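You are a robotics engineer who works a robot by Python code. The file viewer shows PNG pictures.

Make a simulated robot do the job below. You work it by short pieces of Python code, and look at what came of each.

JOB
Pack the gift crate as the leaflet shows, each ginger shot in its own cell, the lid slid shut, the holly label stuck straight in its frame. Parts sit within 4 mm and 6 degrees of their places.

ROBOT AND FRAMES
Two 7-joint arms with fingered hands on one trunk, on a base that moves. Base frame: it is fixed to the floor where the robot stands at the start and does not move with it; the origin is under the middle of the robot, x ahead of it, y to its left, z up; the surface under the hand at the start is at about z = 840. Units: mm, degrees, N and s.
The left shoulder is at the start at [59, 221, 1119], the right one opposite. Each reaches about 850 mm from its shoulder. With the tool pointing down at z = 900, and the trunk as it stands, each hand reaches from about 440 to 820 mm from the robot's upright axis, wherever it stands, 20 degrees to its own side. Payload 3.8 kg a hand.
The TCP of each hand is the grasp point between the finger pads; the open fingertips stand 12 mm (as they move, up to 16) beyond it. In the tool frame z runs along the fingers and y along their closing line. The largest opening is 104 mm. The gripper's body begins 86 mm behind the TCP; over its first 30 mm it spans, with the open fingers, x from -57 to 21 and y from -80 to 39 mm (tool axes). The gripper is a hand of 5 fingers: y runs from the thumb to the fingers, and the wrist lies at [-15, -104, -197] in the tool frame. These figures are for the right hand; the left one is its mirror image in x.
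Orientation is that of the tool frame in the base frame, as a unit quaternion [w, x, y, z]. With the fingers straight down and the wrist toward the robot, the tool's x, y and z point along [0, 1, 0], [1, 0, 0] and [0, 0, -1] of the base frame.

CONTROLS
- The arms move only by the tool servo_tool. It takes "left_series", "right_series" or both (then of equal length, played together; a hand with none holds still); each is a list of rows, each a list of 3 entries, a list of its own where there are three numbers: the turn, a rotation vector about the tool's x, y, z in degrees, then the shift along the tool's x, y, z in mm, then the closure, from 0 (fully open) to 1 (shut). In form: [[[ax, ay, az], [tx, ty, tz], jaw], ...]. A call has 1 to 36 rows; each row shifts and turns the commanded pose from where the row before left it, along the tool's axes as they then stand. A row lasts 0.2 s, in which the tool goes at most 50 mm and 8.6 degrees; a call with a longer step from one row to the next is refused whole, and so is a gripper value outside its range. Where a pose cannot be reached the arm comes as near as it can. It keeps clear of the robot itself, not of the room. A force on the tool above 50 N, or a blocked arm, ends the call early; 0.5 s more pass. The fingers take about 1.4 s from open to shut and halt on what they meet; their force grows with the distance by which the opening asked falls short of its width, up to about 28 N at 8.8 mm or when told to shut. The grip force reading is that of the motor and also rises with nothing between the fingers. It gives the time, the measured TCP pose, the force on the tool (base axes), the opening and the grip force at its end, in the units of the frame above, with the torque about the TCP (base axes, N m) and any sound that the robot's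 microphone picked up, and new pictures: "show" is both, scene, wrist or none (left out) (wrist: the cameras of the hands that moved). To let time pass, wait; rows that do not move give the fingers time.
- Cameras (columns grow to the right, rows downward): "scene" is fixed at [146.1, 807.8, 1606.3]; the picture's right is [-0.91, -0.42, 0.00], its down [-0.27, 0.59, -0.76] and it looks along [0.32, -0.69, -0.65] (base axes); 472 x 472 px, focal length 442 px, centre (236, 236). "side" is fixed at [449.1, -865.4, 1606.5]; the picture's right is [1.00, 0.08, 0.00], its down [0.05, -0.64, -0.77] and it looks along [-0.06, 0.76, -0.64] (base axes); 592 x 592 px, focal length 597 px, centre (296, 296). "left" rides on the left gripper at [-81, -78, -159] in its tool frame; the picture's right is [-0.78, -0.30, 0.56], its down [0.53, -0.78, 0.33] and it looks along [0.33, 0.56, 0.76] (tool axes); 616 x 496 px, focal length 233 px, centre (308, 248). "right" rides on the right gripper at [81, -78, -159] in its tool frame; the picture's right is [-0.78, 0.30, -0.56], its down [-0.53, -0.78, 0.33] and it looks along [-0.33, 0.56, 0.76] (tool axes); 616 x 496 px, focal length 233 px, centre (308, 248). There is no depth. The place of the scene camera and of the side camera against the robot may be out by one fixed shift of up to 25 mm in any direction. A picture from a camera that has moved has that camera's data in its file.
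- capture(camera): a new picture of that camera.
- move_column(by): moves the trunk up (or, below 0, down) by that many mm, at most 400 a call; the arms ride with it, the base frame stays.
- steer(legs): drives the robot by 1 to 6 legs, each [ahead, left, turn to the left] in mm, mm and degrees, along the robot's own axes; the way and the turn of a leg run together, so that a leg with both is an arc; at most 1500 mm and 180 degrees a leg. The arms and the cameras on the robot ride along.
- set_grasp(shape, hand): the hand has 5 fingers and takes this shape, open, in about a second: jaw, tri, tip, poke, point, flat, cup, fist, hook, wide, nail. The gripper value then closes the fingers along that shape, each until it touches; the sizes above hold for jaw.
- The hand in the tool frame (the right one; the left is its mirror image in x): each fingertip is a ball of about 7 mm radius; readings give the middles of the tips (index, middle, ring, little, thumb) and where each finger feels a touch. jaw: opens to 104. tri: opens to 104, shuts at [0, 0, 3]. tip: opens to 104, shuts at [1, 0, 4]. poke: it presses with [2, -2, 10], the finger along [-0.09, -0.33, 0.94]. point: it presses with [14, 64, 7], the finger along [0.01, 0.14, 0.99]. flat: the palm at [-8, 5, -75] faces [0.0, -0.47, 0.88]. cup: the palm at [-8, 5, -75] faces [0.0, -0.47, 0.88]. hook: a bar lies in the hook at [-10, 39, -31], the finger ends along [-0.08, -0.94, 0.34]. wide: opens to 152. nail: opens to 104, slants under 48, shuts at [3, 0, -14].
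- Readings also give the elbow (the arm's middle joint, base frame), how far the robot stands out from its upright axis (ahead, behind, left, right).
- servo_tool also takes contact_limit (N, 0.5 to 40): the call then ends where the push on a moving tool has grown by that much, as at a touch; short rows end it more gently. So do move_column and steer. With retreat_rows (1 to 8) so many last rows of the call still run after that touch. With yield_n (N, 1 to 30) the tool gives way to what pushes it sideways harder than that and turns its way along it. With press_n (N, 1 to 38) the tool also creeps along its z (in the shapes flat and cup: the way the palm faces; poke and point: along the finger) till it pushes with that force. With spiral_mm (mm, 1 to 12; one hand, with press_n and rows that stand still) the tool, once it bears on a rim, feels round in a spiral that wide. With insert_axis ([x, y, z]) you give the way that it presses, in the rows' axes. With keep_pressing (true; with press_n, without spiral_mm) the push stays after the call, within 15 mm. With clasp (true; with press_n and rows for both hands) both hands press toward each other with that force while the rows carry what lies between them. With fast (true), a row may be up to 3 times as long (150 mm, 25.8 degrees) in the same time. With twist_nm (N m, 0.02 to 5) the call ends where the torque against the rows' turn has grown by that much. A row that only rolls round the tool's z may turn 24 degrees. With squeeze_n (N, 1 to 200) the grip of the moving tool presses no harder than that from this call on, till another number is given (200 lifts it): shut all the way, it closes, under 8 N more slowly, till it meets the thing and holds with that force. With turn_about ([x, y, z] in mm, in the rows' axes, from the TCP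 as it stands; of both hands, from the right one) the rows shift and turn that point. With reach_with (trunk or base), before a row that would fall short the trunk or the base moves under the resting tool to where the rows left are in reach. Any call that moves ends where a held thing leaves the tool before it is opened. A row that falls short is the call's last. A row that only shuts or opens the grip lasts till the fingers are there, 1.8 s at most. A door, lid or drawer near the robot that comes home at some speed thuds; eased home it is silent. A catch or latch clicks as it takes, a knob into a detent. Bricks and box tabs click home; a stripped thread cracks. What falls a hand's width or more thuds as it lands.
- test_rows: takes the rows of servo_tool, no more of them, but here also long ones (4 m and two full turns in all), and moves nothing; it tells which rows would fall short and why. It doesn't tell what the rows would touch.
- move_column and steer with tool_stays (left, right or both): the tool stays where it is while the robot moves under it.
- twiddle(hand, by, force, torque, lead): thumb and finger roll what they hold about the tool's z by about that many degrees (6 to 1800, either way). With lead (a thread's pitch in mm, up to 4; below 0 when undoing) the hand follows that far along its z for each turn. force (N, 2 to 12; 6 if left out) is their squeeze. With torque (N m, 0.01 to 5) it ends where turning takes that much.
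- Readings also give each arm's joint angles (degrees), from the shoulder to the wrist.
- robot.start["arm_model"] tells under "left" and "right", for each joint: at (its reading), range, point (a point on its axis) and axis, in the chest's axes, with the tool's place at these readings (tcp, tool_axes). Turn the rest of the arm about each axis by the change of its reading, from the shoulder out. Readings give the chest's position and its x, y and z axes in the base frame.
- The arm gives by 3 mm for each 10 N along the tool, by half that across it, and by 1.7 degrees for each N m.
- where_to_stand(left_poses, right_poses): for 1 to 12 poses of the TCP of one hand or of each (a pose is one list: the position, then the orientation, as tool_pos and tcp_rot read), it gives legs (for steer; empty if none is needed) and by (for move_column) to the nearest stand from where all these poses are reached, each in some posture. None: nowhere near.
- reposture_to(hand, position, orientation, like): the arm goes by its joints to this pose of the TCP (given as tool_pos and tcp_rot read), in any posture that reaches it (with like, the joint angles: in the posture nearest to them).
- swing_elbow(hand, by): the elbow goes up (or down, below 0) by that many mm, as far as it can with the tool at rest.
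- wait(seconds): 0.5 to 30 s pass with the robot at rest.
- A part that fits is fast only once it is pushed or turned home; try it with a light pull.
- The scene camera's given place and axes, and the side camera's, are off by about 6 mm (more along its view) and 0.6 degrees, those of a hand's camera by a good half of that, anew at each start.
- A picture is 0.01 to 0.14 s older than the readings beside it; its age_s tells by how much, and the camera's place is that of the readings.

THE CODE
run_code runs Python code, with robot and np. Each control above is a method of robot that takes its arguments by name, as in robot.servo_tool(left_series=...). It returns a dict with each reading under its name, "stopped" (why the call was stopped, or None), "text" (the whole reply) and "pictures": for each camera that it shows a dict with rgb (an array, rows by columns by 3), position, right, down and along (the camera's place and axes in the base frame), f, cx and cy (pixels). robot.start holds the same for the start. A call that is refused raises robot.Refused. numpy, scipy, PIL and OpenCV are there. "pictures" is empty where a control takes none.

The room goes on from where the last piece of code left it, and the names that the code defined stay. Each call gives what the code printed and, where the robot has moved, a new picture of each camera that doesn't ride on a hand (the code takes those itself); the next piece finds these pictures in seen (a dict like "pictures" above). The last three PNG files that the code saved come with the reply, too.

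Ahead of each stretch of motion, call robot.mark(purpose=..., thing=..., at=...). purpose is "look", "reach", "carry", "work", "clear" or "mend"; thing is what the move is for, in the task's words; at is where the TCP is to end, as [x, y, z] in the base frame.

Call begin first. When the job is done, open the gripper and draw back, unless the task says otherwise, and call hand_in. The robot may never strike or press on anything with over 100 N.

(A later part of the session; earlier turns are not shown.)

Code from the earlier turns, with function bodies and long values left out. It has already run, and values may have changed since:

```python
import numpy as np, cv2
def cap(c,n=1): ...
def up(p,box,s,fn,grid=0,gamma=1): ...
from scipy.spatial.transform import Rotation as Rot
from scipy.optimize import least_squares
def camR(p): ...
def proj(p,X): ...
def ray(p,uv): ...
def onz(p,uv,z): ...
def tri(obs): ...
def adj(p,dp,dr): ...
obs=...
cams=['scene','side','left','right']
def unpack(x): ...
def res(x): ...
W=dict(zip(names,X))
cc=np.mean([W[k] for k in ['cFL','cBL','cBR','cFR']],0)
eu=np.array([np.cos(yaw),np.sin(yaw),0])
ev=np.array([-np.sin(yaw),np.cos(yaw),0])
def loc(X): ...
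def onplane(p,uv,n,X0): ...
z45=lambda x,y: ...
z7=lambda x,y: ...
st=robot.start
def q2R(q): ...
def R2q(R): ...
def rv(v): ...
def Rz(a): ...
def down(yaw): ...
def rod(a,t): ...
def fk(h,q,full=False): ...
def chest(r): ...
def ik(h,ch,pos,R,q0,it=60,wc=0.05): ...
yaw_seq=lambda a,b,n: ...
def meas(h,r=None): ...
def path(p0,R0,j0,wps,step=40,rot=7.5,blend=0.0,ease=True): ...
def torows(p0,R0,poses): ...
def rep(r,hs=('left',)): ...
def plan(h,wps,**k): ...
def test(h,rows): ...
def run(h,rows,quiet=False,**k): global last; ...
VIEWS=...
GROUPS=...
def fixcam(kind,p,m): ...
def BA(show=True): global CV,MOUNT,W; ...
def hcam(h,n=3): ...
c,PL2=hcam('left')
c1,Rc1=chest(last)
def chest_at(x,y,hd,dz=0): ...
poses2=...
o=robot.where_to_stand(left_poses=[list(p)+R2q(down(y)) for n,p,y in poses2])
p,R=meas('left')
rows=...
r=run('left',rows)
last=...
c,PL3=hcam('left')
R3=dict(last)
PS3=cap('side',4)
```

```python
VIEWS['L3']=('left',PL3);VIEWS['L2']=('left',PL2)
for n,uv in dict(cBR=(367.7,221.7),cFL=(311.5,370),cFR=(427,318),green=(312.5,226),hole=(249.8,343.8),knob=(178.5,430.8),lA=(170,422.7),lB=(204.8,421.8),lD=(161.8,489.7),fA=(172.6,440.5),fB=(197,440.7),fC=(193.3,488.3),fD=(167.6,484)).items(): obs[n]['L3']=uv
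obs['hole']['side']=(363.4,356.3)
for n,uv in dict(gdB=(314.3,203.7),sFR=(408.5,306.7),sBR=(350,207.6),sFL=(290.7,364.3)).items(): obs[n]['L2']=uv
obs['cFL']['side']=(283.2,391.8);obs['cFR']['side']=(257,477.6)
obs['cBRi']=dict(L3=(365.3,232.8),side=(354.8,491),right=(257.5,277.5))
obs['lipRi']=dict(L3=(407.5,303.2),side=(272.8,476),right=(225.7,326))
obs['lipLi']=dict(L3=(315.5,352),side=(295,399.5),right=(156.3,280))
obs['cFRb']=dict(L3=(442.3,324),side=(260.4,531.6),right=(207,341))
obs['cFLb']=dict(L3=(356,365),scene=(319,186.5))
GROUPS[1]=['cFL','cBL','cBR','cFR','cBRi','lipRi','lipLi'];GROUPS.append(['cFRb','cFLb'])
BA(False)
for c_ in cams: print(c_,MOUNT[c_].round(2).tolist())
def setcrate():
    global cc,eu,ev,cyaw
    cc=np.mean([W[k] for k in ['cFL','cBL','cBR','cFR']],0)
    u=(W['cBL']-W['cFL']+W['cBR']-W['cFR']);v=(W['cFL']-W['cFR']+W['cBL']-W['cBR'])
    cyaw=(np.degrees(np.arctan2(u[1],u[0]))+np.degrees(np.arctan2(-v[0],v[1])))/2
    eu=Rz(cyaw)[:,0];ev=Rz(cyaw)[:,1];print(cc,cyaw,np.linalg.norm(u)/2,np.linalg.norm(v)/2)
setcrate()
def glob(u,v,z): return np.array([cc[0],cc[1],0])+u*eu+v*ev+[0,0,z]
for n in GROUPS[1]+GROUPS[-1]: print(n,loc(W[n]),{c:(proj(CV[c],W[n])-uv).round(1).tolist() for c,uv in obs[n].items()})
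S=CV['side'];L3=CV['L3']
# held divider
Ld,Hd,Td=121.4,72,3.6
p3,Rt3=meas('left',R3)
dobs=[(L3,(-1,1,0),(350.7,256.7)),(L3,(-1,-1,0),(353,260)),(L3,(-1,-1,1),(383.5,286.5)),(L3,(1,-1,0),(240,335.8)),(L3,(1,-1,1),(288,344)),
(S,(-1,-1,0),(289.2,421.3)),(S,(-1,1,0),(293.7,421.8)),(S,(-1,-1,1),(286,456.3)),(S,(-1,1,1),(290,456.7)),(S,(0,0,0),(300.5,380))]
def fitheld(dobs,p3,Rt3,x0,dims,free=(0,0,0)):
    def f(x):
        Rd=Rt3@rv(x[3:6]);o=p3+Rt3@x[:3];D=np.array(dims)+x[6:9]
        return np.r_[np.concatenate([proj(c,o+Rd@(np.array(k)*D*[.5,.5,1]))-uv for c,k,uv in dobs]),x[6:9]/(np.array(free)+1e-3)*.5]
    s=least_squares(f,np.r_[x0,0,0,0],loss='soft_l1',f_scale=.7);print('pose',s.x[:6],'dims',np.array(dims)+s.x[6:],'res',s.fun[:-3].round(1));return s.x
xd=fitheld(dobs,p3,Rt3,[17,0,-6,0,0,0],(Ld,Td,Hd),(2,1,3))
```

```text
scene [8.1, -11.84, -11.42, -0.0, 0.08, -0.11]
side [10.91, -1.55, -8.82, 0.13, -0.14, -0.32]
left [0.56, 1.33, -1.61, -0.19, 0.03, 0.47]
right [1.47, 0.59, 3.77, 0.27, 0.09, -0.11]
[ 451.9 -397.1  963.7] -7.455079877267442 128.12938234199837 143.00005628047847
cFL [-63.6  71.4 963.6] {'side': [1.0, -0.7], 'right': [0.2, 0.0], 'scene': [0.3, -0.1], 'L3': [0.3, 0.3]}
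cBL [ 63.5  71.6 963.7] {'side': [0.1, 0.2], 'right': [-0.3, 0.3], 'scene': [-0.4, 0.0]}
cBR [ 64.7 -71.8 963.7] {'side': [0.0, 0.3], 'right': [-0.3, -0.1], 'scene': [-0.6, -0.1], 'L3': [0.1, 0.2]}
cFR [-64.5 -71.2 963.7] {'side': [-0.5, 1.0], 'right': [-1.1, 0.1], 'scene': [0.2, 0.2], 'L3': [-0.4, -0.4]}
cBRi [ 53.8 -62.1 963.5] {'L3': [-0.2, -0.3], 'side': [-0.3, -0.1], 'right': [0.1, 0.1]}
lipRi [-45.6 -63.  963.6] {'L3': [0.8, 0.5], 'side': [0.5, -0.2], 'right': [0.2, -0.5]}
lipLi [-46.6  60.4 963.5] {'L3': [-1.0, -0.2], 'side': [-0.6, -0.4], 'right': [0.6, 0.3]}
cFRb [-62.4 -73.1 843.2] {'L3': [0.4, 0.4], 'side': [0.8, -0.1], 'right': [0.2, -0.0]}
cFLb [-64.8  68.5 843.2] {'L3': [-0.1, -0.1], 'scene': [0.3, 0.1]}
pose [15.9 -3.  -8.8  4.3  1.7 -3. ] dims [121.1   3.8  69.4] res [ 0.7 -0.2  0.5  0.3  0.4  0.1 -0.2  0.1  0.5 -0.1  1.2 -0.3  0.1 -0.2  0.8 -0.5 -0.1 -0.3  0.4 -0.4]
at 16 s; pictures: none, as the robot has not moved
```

```python
def toolfor(o,Rd,x):
    Rt=Rd@rv(x[3:6]).T;return o-Rt@np.array(x[:3]),Rt
xh=np.array([16.5,-2,-7.3,4.3,1.0,-3.0])
pt,Rt=toolfor(glob(0,0,1040),down(cyaw),xh)
robot.mark(purpose='carry',thing='red divider',at=(pt-[0,0,120]).tolist())
r=run('left',plan('left',[(pt,Rt,1)],step=12,rot=3));print(pt)
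c,PL4=hcam('left');R4=dict(last);PS4=cap('side',4)
up(PL4,(230,210,460,400),5.5,'a.png',10)
up(PS4,(250,350,390,510),7.5,'b.png',10)
```

```text
t 17.3 stopped None {}
left [ 452.2 -415.2 1034.4] yaw -10.1 z [  7.4  -2.6 -99.7] F [0.5, 0.7, 0.2] M [-0.01, 0.02, 0.01] w 0.2 g 18.4 q [ 90.  10. -80.  84.  43. -97.  86.] el [375.6, -49.9, 1179.3]
[ 451.4 -413.9 1033.1]
at 17 s; pictures: scene, side, a.png, b.png
```

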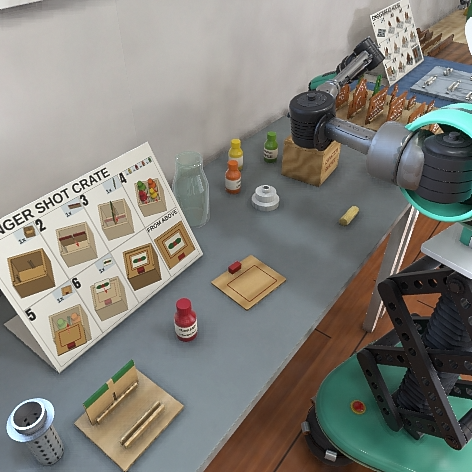

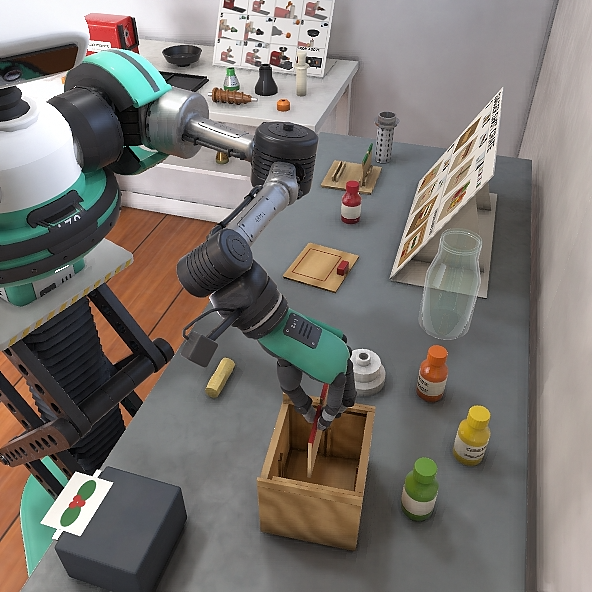

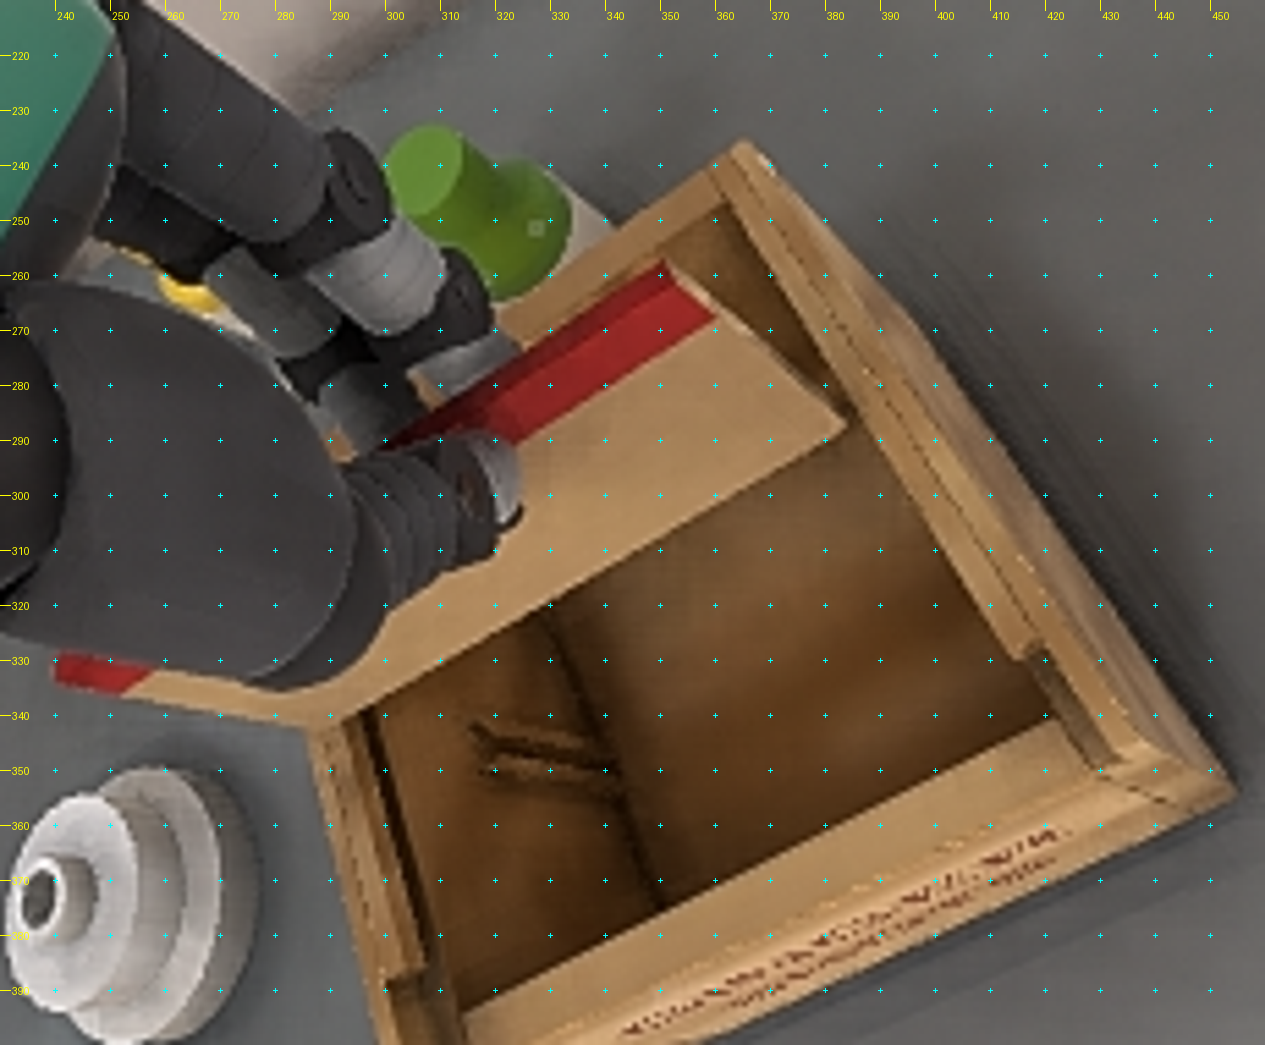

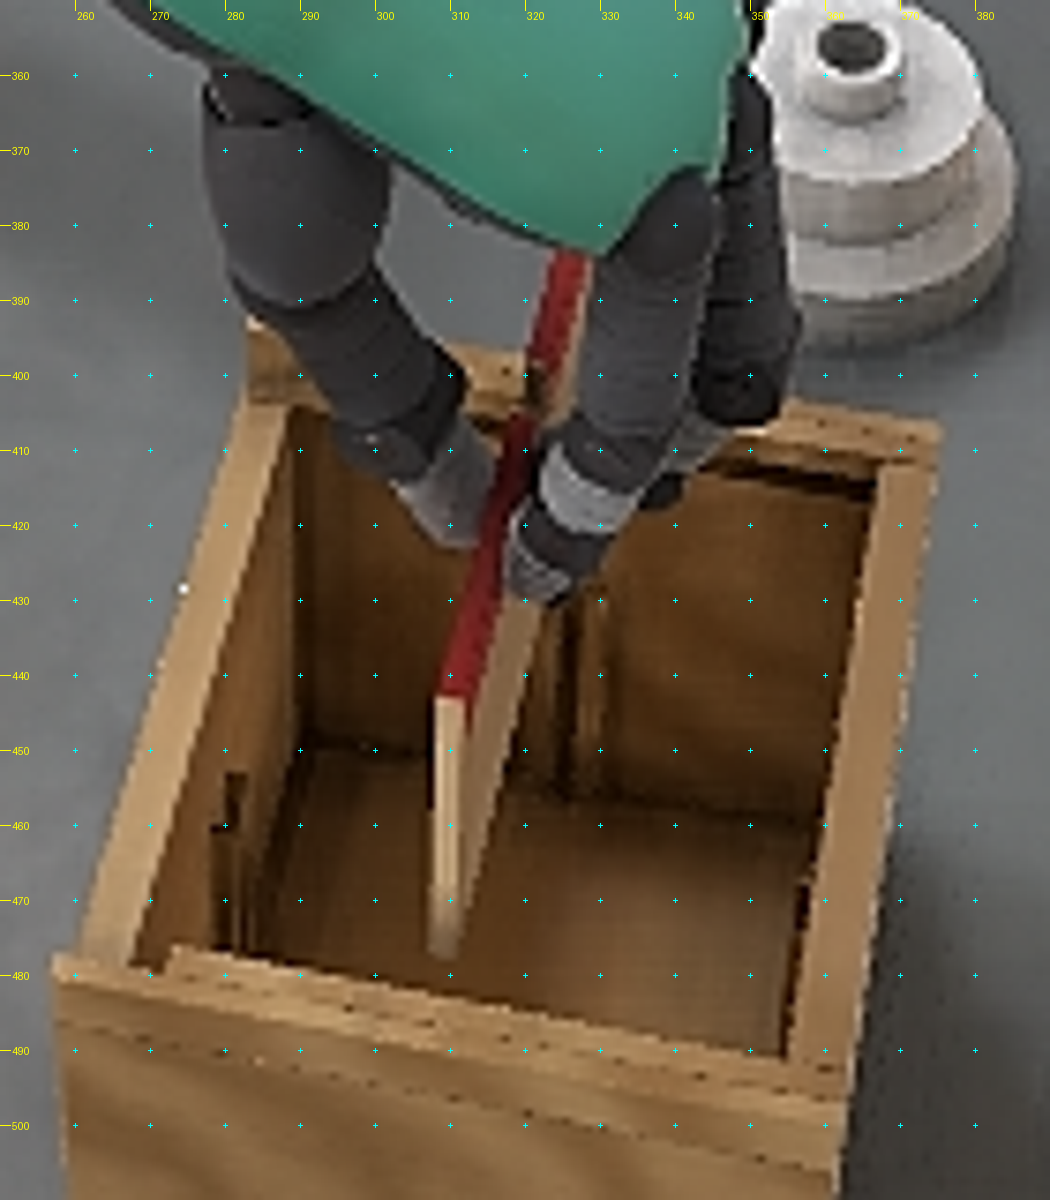

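```python
VIEWS['L4']=('left',PL4)
for n,uv in dict(cBR=(365,235.2),cBRi=(362,246.5),lipRi=(414.3,330),lipLi=(306,385.7),cFR=(438.7,346.3),cFRb=(455.3,354.3),green=(307.3,241.3),hole=(237.2,372.8)).items(): obs[n]['L4']=uv
obs['cFR']['side']=(257,477.5)
BA(False);setcrate()
for n in GROUPS[1]+GROUPS[-1]: print(n,loc(W[n]),{c:(proj(CV[c],W[n])-uv).round(1).tolist() for c,uv in obs[n].items()})
S=CV['side'];L4=CV['L4']
dobs=[(L4,(-1,1,0),(350.7,257)),(L4,(-1,-1,1),(383.9,287)),(L4,(1,-1,0),(240,334.5)),(L4,(1,-1,1),(287,342)),
(S,(-1,-1,0),(308.2,442.8)),(S,(-1,1,0),(312,443.2)),(S,(-1,-1,1),(307,477.2)),(S,(-1,1,1),(311,478)),(S,(0,0,0),(321.3,402))]
print('in crate frame (x=v,y=u,z=down)');xc=fitheld(dobs,glob(0,0,1040),down(cyaw),[0,0,0,0,0,0],(Ld,Td,70),(2,.5,3))
print('in tool');xd=fitheld(dobs,*meas('left',R4),[17,0,-6,0,0,0],(Ld,Td,70),(2,.5,3))
print('slot',loc(tri([(L4,(317,346)),(S,(326.5,428))])),loc(tri([(L4,(342,351)),(S,(325.5,456))])))
def overlay(c,segs,box,sc,fn,col=(0,255,0)):
    from PIL import ImageDraw
    im=up(c,box,sc,fn);d=ImageDraw.Draw(im)
    for a,b in segs:
        A=(proj(c,a)-box[:2])*sc;B=(proj(c,b)-box[:2])*sc;d.line([tuple(A),tuple(B)],fill=col)
    im.save(fn)
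def rect(a,b,z,f=None,u0=0,v0=0):
    f=f or glob;P_=[f(u0+i*a,v0+j*b,z) for i,j in[(-1,-1),(1,-1),(1,1),(-1,1)]];return [(P_[i],P_[(i+1)%4]) for i in range(4)]
zt=cc[2]
segs=rect(64,71.7,zt)+rect(54,61.7,zt)+rect(54,61.7,849)+[(glob(0,61.7,849),glob(0,61.7,zt))]
overlay(L4,segs,(230,210,470,420),5.2,'a.png');Sx=dict(S);Sx['rgb']=PS4['rgb'];overlay(Sx,segs,(250,380,390,510),8,'b.png')
```

```text
[ 452.4 -397.5  963.4] -7.314911778944618 128.07633570577758 143.296801928095
cFL [-63.5  71.7 963.3] {'side': [0.9, -0.7], 'right': [0.2, 0.1], 'scene': [0.3, -0.1], 'L3': [0.3, 0.2]}
cBL [ 63.6  71.6 963.4] {'side': [0.1, 0.2], 'right': [-0.3, 0.3], 'scene': [-0.4, 0.0]}
cBR [ 64.5 -71.6 963.4] {'side': [0.0, 0.1], 'right': [-0.4, -0.2], 'scene': [-0.6, -0.1], 'L3': [-0.1, 0.4], 'L4': [0.4, -0.2]}
cFR [-64.5 -71.7 963.4] {'side': [-0.6, 1.7], 'right': [-0.5, 0.2], 'scene': [0.3, 0.1], 'L3': [-0.0, -0.9], 'L4': [-0.5, 0.1]}
cBRi [ 53.9 -61.9 963.3] {'L3': [-0.4, -0.2], 'side': [-0.1, -0.2], 'right': [0.2, -0.1], 'L4': [0.5, 0.1]}
lipRi [-46.  -62.6 963.3] {'L3': [0.5, 0.8], 'side': [0.3, -0.3], 'right': [0.1, -0.5], 'L4': [0.1, -0.2]}
lipLi [-46.1  59.9 963.2] {'L3': [-0.6, -0.8], 'side': [-0.5, 0.1], 'right': [1.3, 0.4], 'L4': [-0.5, 0.6]}
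cFRb [-62.9 -72.4 842.6] {'L3': [0.2, 0.8], 'side': [0.6, -0.2], 'right': [-0.0, -0.0], 'L4': [0.2, -0.3]}
cFLb [-64.6  68.9 842.7] {'L3': [-0.1, -0.1], 'scene': [0.3, 0.2]}
in crate frame (x=v,y=u,z=down)
pose [-0.3 -0.1 -0.6 -0.1  0.4  1.3] dims [122.4   4.1  67.9] res [ 1.1  0.3  0.6 -0.1 -0.2 -0.2  0.6  0.2  0.3 -0.3  0.1  0.   0.8 -0.4  0.1 -0.5  0.1 -0.4]
in tool
pose [17.1 -2.5 -6.7  4.4  1.2 -1.5] dims [122.4   4.1  67.9] res [ 1.1  0.3  0.6 -0.1 -0.2 -0.2  0.6  0.2  0.3 -0.3  0.1  0.   0.8 -0.4  0.1 -0.5  0.1 -0.4]
slot [  0.2  60.6 913.3] [  0.2  62.9 842.4]
at 17 s; pictures: a.png, b.png
```

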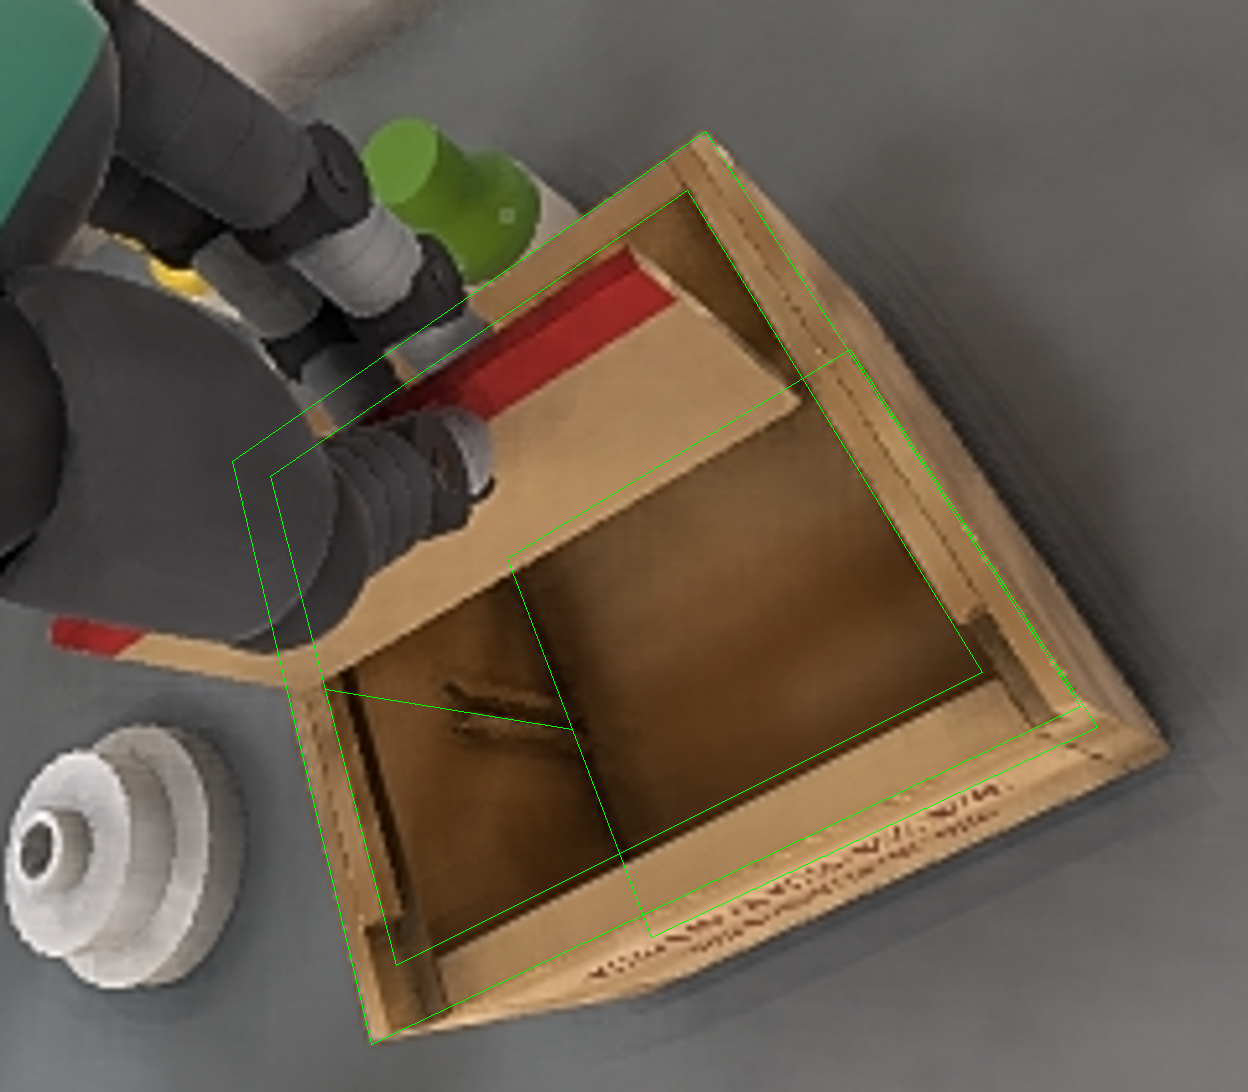

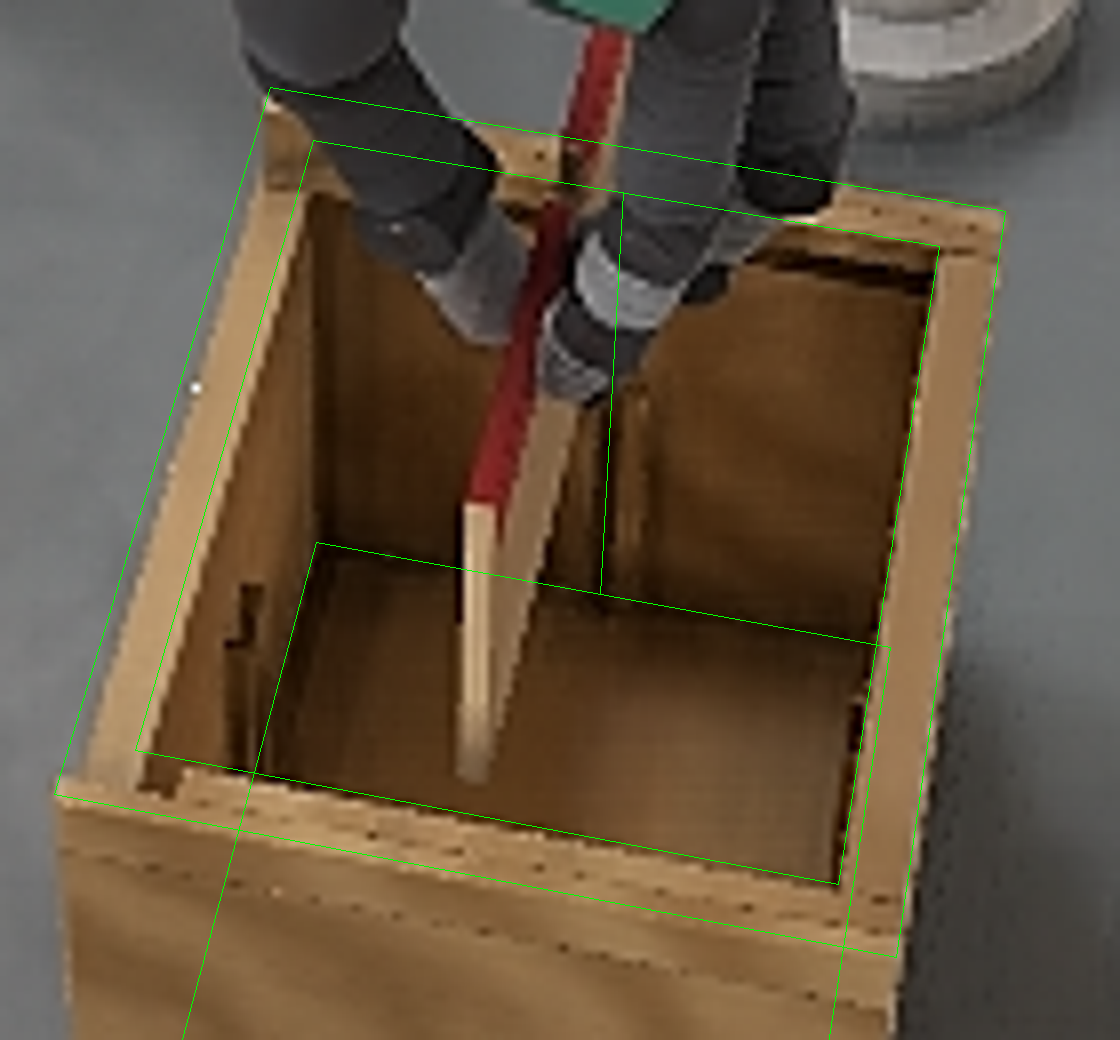

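```python
xh=xd[:6].copy()
p1,Rt=toolfor(glob(0,-0.4,1034),down(cyaw),xh)
p2=p1-[0,0,1034-912.5]
robot.mark(purpose='work',thing='red divider',at=p2.tolist())
r=run('left',plan('left',[(p1,Rt,1),(p2,Rt,1)],step=5,rot=1.2,ease=False),contact_limit=4);print(p2,r['left_touch'])
c,PL5=hcam('left');PS5=cap('side',4)
up(PL5,(200,200,560,496),3.5,'a.png',20)
up(PS5,(240,380,390,550),7,'b.png',10)
```

```text
t 18.9 stopped stopped in row 5 (left hand): the force on the tool changed by as much as was asked; the commanded pose now lies on the row's line, as far along as the tool got {}
left [ 451.1 -414.4 1018.9] yaw -9.1 z [  7.6  -2.5 -99.7] F [0.6, 0.8, 0.0] M [0.01, 0.02, 0.02] w 0.4 g 17.4 q [ 89.  10. -81.  84.  41. -97.  88.] el [373.5, -52.7, 1173.0]
[ 452.6 -415.3  906.4] [[-9.4, -0.2, 3.3], [10.2, 0.6, 2.9], None, None, [0.0, -3.5, 2.5]]
at 19 s; pictures: scene, side, a.png, b.png
```

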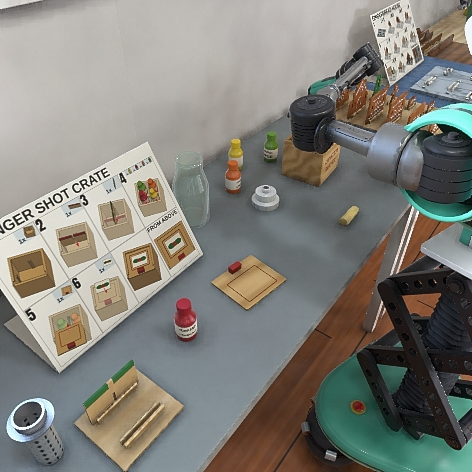

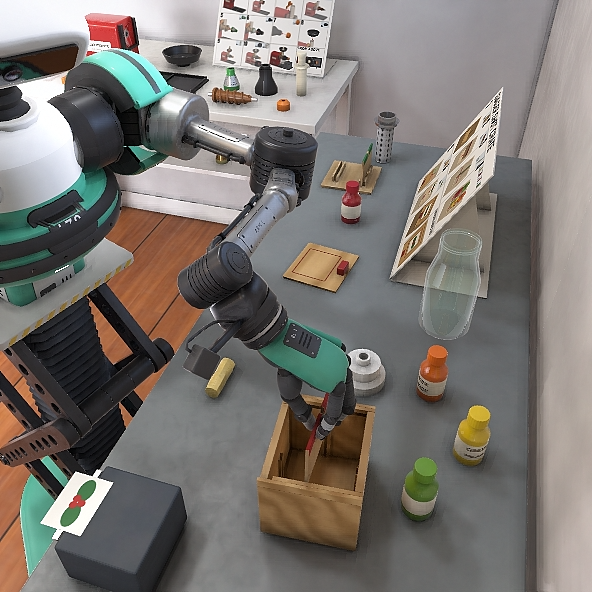

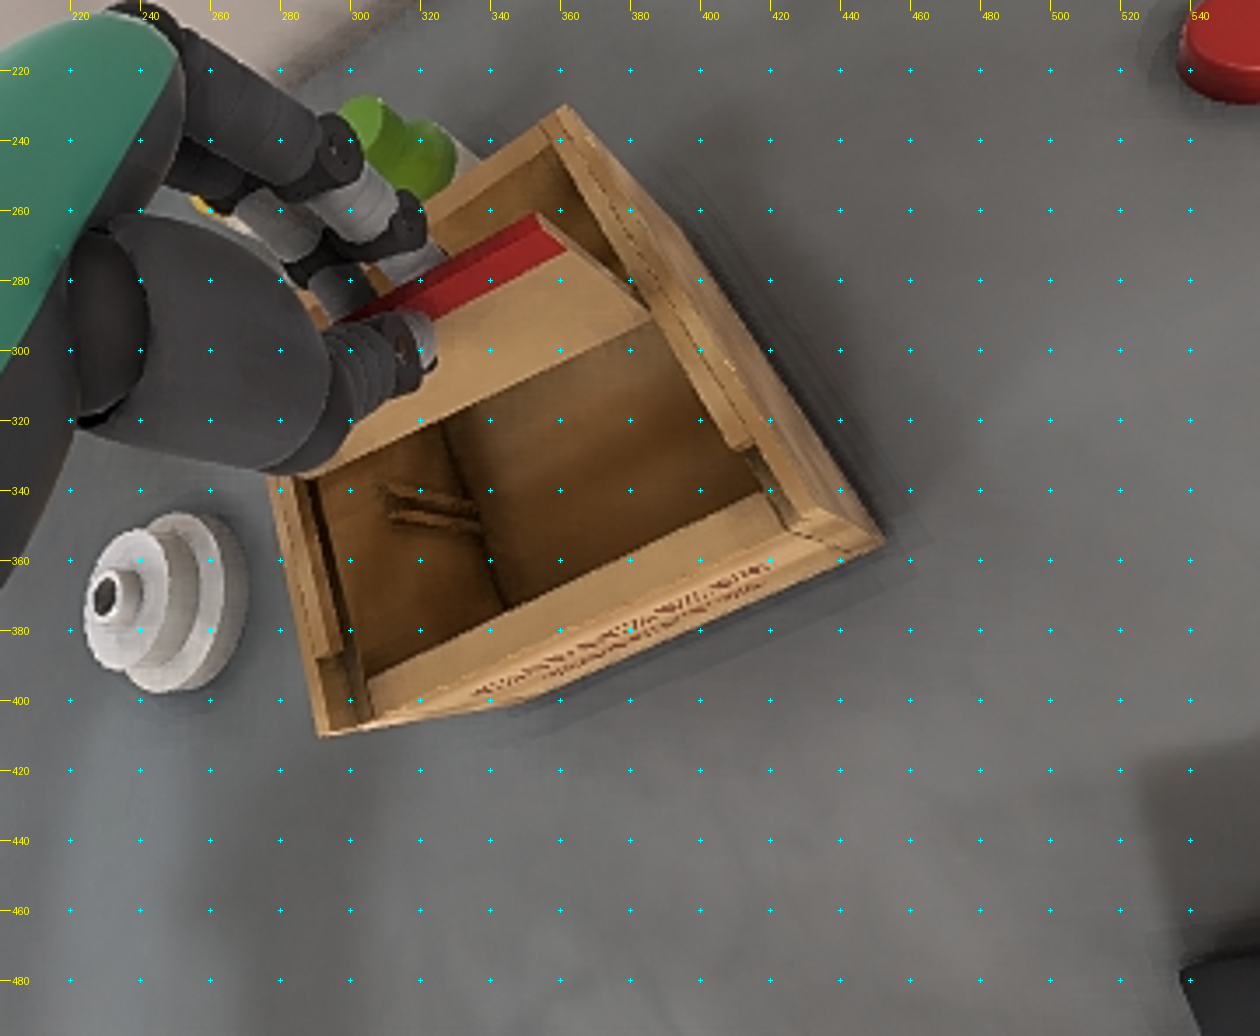

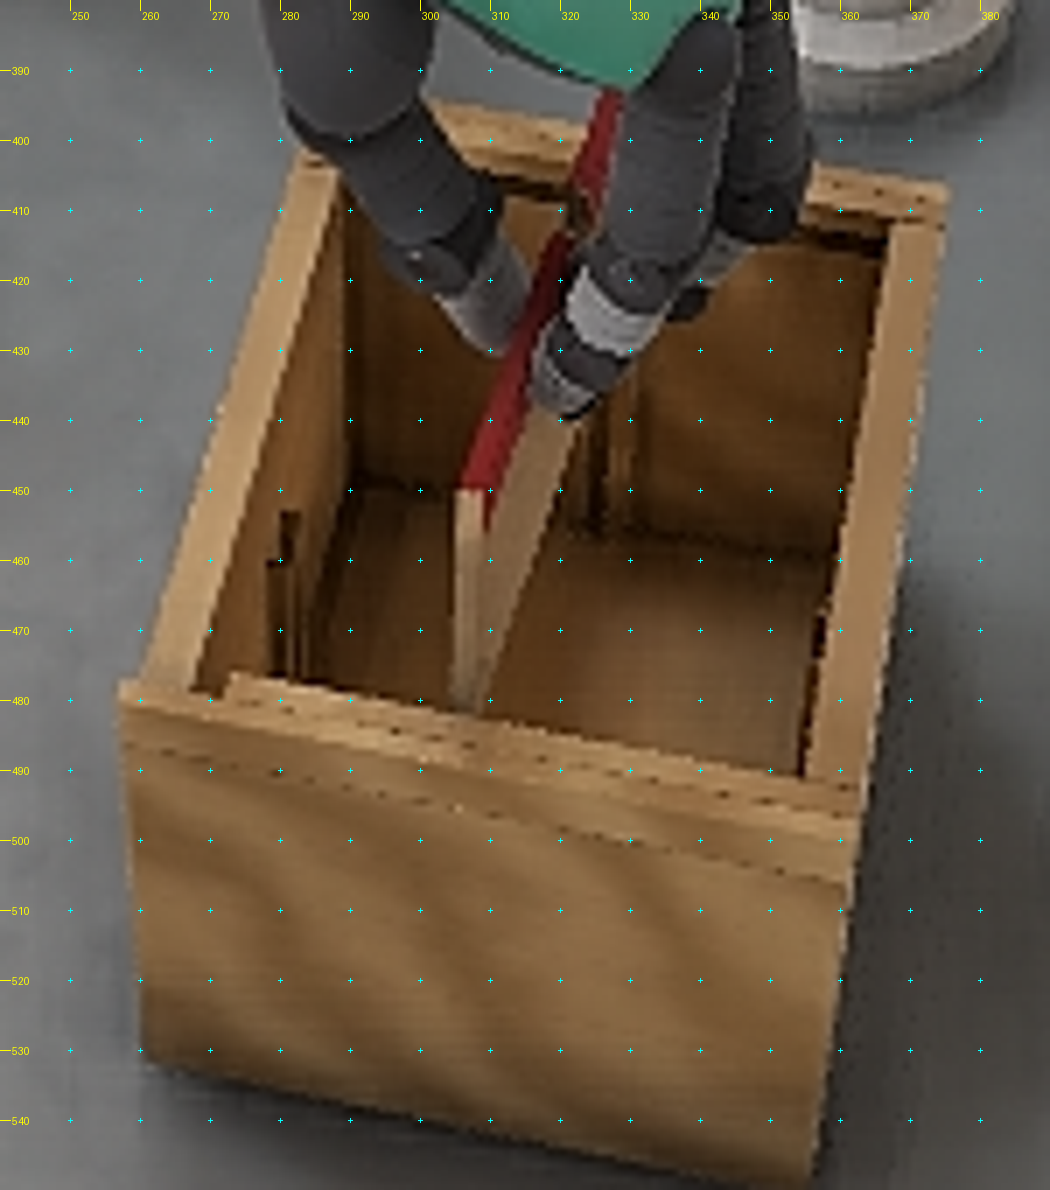

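```python
R5=dict(last)
up(PL5,(230,220,420,370),6.5,'a.png',10)
L5=fixcam('left',PL5,MOUNT['left'])
def resect(c,pts,sp=1.0,sr=.15):
    f=lambda x:np.r_[np.concatenate([(proj(adj(c,x[:3],x[3:]),X)-uv)/.5 for X,uv in pts]),x[:3]/sp,x[3:]/sr]
    s=least_squares(f,np.zeros(6),loss='soft_l1');print('resect',s.x.round(2).tolist(),(s.fun[:-6]*.5).round(1));return adj(c,s.x[:3],s.x[3:])
z35=lambda x,y:(200+x/3.5,200+y/3.5)
L5=resect(L5,[(W['cBR'],z35(565,103)),(W['cFL'],z35(319,737)),(W['cFRb'],z35(886,543)),(W['cBRi'],z35(553,147)),(W['lipRi'],z35(733,450)),(W['hole'],z35(105,596))])
dobs=[(L5,(-1,1,0),(353.3,260.7)),(L5,(-1,-1,1),(385.5,289.8)),
(S,(-1,-1,0),(305.3,449.8)),(S,(-1,1,0),(309,449.9)),(S,(0,0,0),(322.3,410.5))]
xc=fitheld(dobs,glob(0,0,1024),down(cyaw),[0,0,0,0,0,0],(122.4,4.1,68),(0,0,0))
print(last['left_fingertips'],R4['left_fingertips'])
```

```text
resect [0.16, 0.07, 0.02, 0.1, 0.02, -0.07] [-0.1  0.3 -0.1  0.1  0.1 -0.7 -0.  -0.3  0.   0.4  0.2 -0.1]
pose [-0.9  1.7 -3.2 -0.6  0.3  5.9] dims [122.4   4.1  68. ] res [ 0.4  0.2  0.2 -0.1  0.4 -0.5  0.1  0.4  0.1 -1.1]
[[-10.6, 3.8, 4.4], [10.1, 6.1, 3.1], [25.3, -3.5, -65.9], [37.5, -6.2, -69.9], [0.1, -7.4, 2.1]] [[-8.1, 4.8, 3.9], [9.0, 5.1, 3.9], [25.3, -3.5, -65.9], [37.5, -6.2, -69.9], [0.1, -7.4, 2.1]]
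at 19 s; pictures: a.png
```

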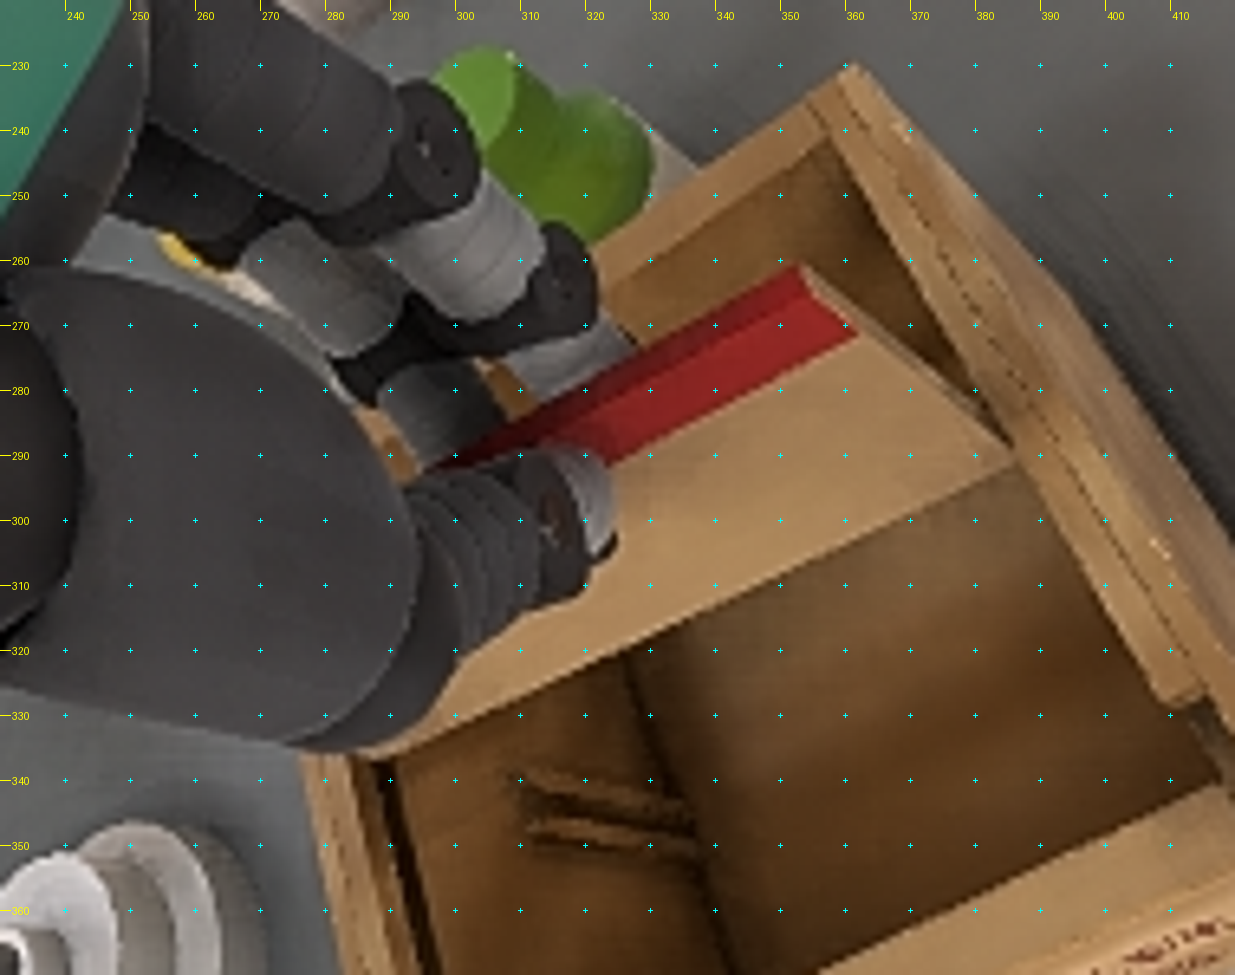

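```python
def rel(o,Rd,r=None,h='left'):
    p,R=meas(h,r);return np.r_[R.T@(o-p),np.degrees(Rot.from_matrix(R.T@Rd).as_rotvec())]
D0=down(cyaw)
xh=rel(glob(0,0,1024)+D0@xc[:3],D0@rv([-.3,.2,5.7]));print(xh)
p1,Rt=toolfor(glob(0,-0.6,1012),D0,xh);p2=p1-[0,0,1012-988]
r=run('left',plan('left',[(p1,Rt,1),(p2,Rt,1)],step=5,rot=1.8,ease=False),contact_limit=5);print(p2,r['left_touch'])
c,PL6=hcam('left');PS6=cap('side',4);R6=dict(last)
up(PL6,(230,200,460,420),5.3,'a.png',10)
up(PS6,(250,380,390,510),8,'b.png',10)
```

```text
[16.   1.  -8.4  4.3  0.7  3.9]
t 20.9 stopped None {}
left [ 451.6 -414.4  979.2] yaw -3.5 z [  7.4  -2.6 -99.7] F [-0.2, 0.2, 0.6] M [-0.05, 0.01, 0.02] w 0.1 g 17.7 q [ 85.   8. -83.  82.  38. -97.  94.] el [367.6, -59.0, 1149.6]
[ 450.9 -414.1  979.8] [[-9.7, -1.8, 3.5], [9.8, 0.6, 3.4], None, None, [-1.0, -3.5, 3.7]]
at 21 s; pictures: scene, side, a.png, b.png
```

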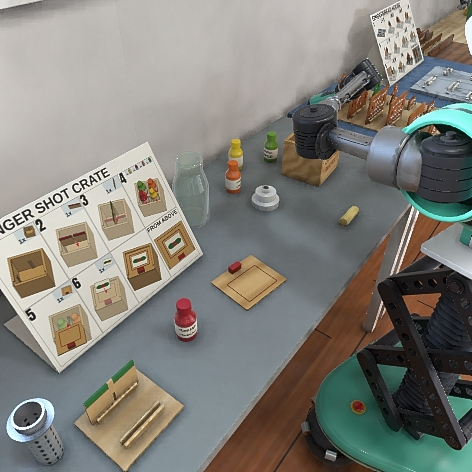

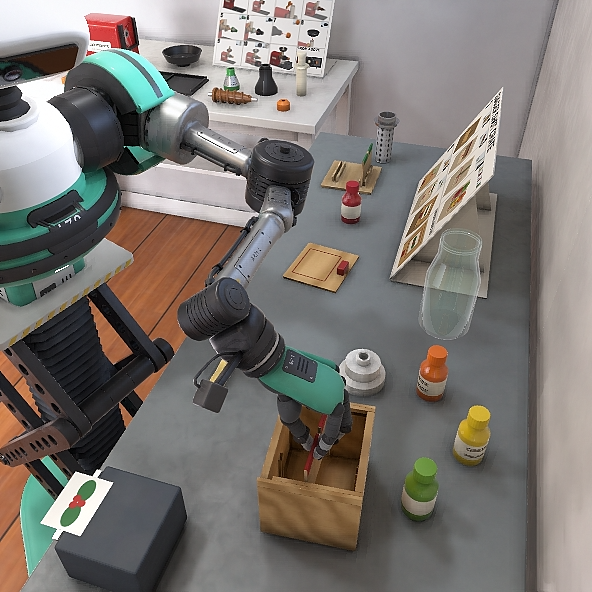

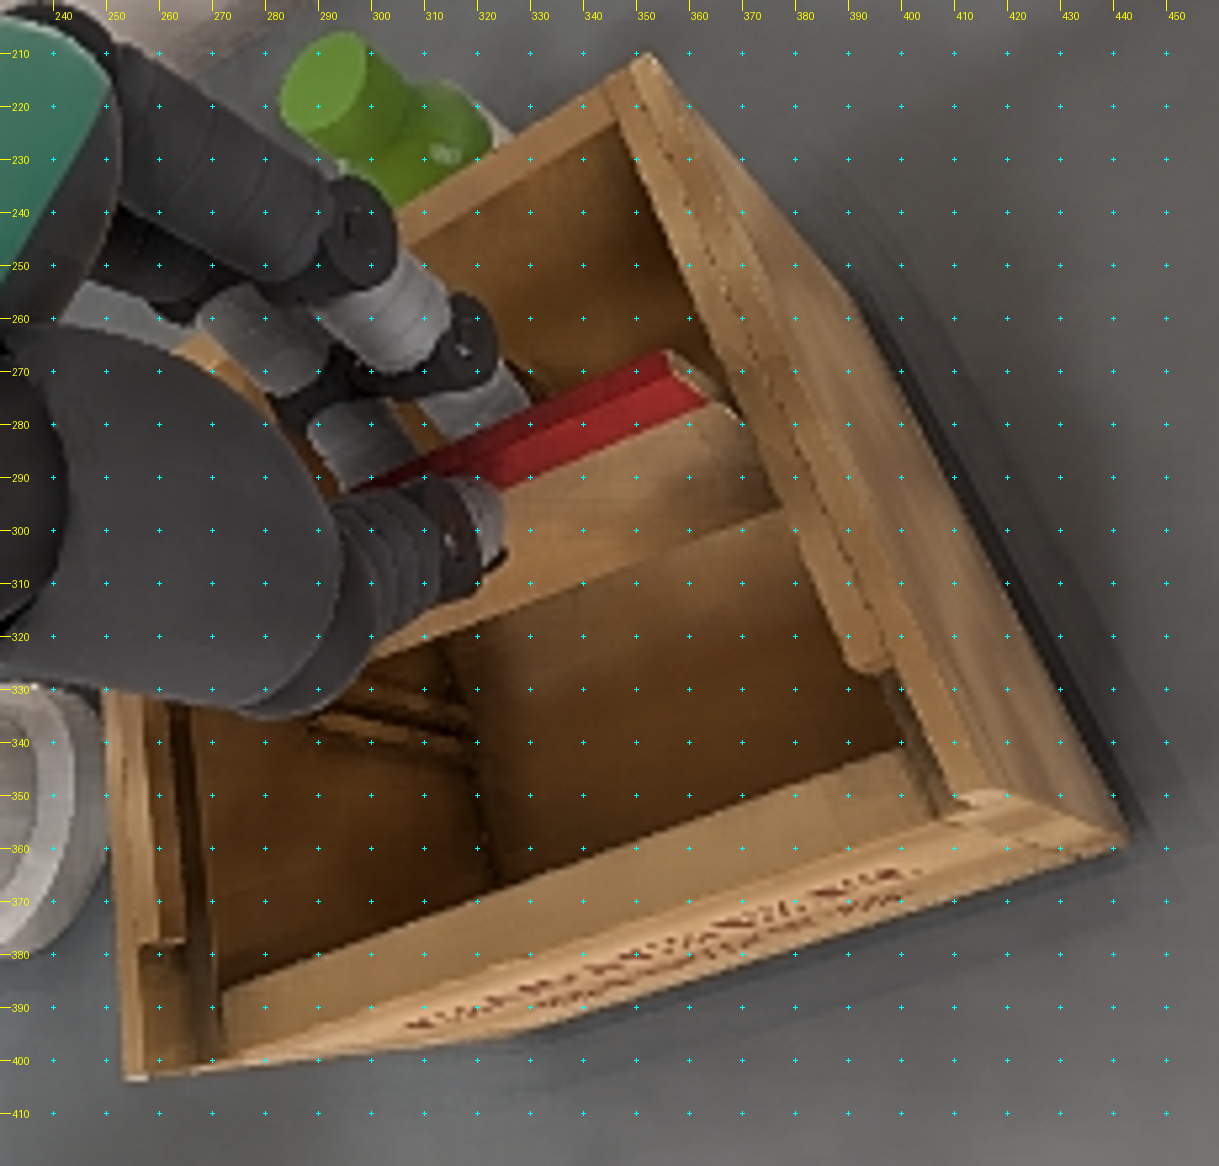

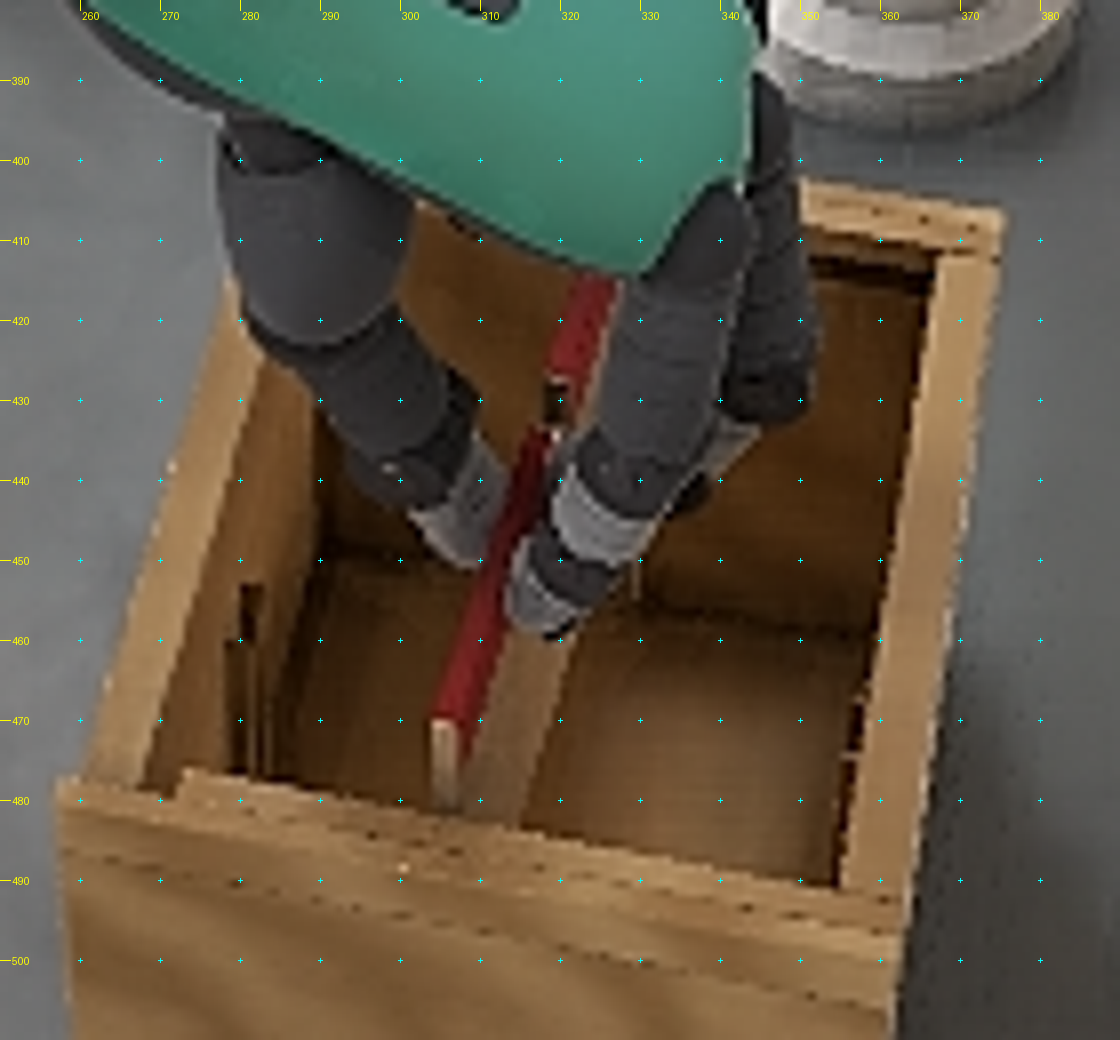

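```python
def fit2(pts,lines,o0,R0,dims,x0=None):
    D=np.array(dims)*[.5,.5,1]
    def f(x):
        Rd=R0@rv(x[3:6]);o=o0+R0@x[:3];r=[]
        for c,k,uv in pts: r+=list(proj(c,o+Rd@(np.array(k)*D))-uv)
        for c,k1,k2,uv in lines:
            A=proj(c,o+Rd@(np.array(k1)*D));B=proj(c,o+Rd@(np.array(k2)*D));d=(B-A)/np.linalg.norm(B-A);e=np.array(uv)-A;r.append(d[0]*e[1]-d[1]*e[0])
        return np.array(r+list(x[3:]/30))
    s=least_squares(f,np.zeros(6) if x0 is None else x0,loss='soft_l1',f_scale=.7);print('pose',s.x,'res',s.fun[:-3]);return s.x
L6=fixcam('left',PL6,MOUNT['left'])
z53=lambda x,y:(230+x/5.3,200+y/5.3)
L6=resect(L6,[(W['cBR'],z53(651,50)),(W['cFL'],z53(124,1081)),(W['cFRb'],z53(1130,843)),(W['cBRi'],z53(617,122)),(W['lipRi'],z53(850,673)),(W['lipLi'],z53(160,942))])
xc=fit2([(L6,(-1,1,0),(355.7,265.7)),(S,(-1,-1,0),(303.8,469.8)),(S,(-1,1,0),(307.5,470)),(S,(0,0,0),(319.2,430.5))],
[(L6,(-1,1,0),(1,1,0),(300,290.7)),(L6,(-1,-1,1),(1,-1,1),(377,295.8)),(L6,(-1,-1,1),(1,-1,1),(301,324.3)),(S,(-1,0,0),(1,0,0),(324.3,415)),(S,(-1,1,1),(1,1,1),(315.3,483)),(S,(-1,1,1),(1,1,1),(321.7,460)),(S,(-1,-1,0),(-1,-1,1),(303.7,481))],glob(0,0,988),D0,(122.4,4.1,68))
print(last['left_fingertips'])
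o=glob(0,0,988)+D0@xc[:3];Rd=D0@rv(xc[3:])
for k in [(-1,0,1),(1,0,1),(-1,0,0),(1,0,0)]: print(k,loc(o+Rd@(np.array(k)*[61.2,2,68])))
```

```text
resect [-0.47, -1.01, 0.27, 0.03, 0.02, -0.26] [-1.2  0.1 -1.   0.1  0.3 -0.6 -0.1 -0.1  0.6  0.3  0.6 -0.3]
pose [-0.5 -1.4  3.6 -2.  -2.1  4.4] res [ 0.1 -0.   0.2 -0.4 -0.1  0.2 -0.2  0.1  0.1  0.  -0.2 -0.   0.7 -0.2  0.6]
[[-11.6, 2.6, 4.8], [10.1, 6.1, 3.1], [25.3, -3.5, -65.9], [37.5, -6.2, -69.9], [0.2, -8.5, 3.1]]
(-1, 0, 1) [ -3.8 -64.1 918.7]
(1, 0, 1) [  5.6  57.9 914.3]
(-1, 0, 0) [ -6.1 -61.5 986.7]
(1, 0, 0) [  3.3  60.5 982.2]
at 21 s; pictures: none, as the robot has not moved
```

```python
xh=rel(o,D0@rv([-1.0,-1.0,4.4]));print(xh)
p1,Rt=toolfor(glob(-0.3,-0.3,986),D0,xh)
r=run('left',plan('left',[(p1,Rt,1)],step=5,rot=1.8,ease=False),contact_limit=5);print(p1,r['left_touch'],r['left_fingertips'])
c,PL7=hcam('left');PS7=cap('side',4);R7=dict(last)
up(PL7,(230,200,460,420),5.3,'a.png',10)
up(PS7,(250,380,390,510),8,'b.png',10)
```

```text
[16.4 -1.3 -5.7  3.5 -0.1  8.1]
t 22.0 stopped None {}
left [ 453.6 -415.   980.2] yaw 0.9 z [  5.5  -0.4 -99.8] F [0.7, -0.6, 0.1] M [-0.02, 0.02, -0.02] w 0.1 g 17.9 q [  85.    6.  -82.   78.   39. -100.   95.] el [364.4, -70.9, 1150.2]
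[ 453.9 -414.1  980.4] [[-10.9, 0.4, 4.3], [9.5, 0.9, 3.2], None, None, [0.9, -4.3, 2.9]] [[-9.4, 3.6, 5.0], [9.9, 6.4, 3.9], [25.3, -3.5, -65.9], [37.5, -6.2, -69.9], [0.5, -8.1, 2.7]]
at 22 s; pictures: scene, side, a.png, b.png
```

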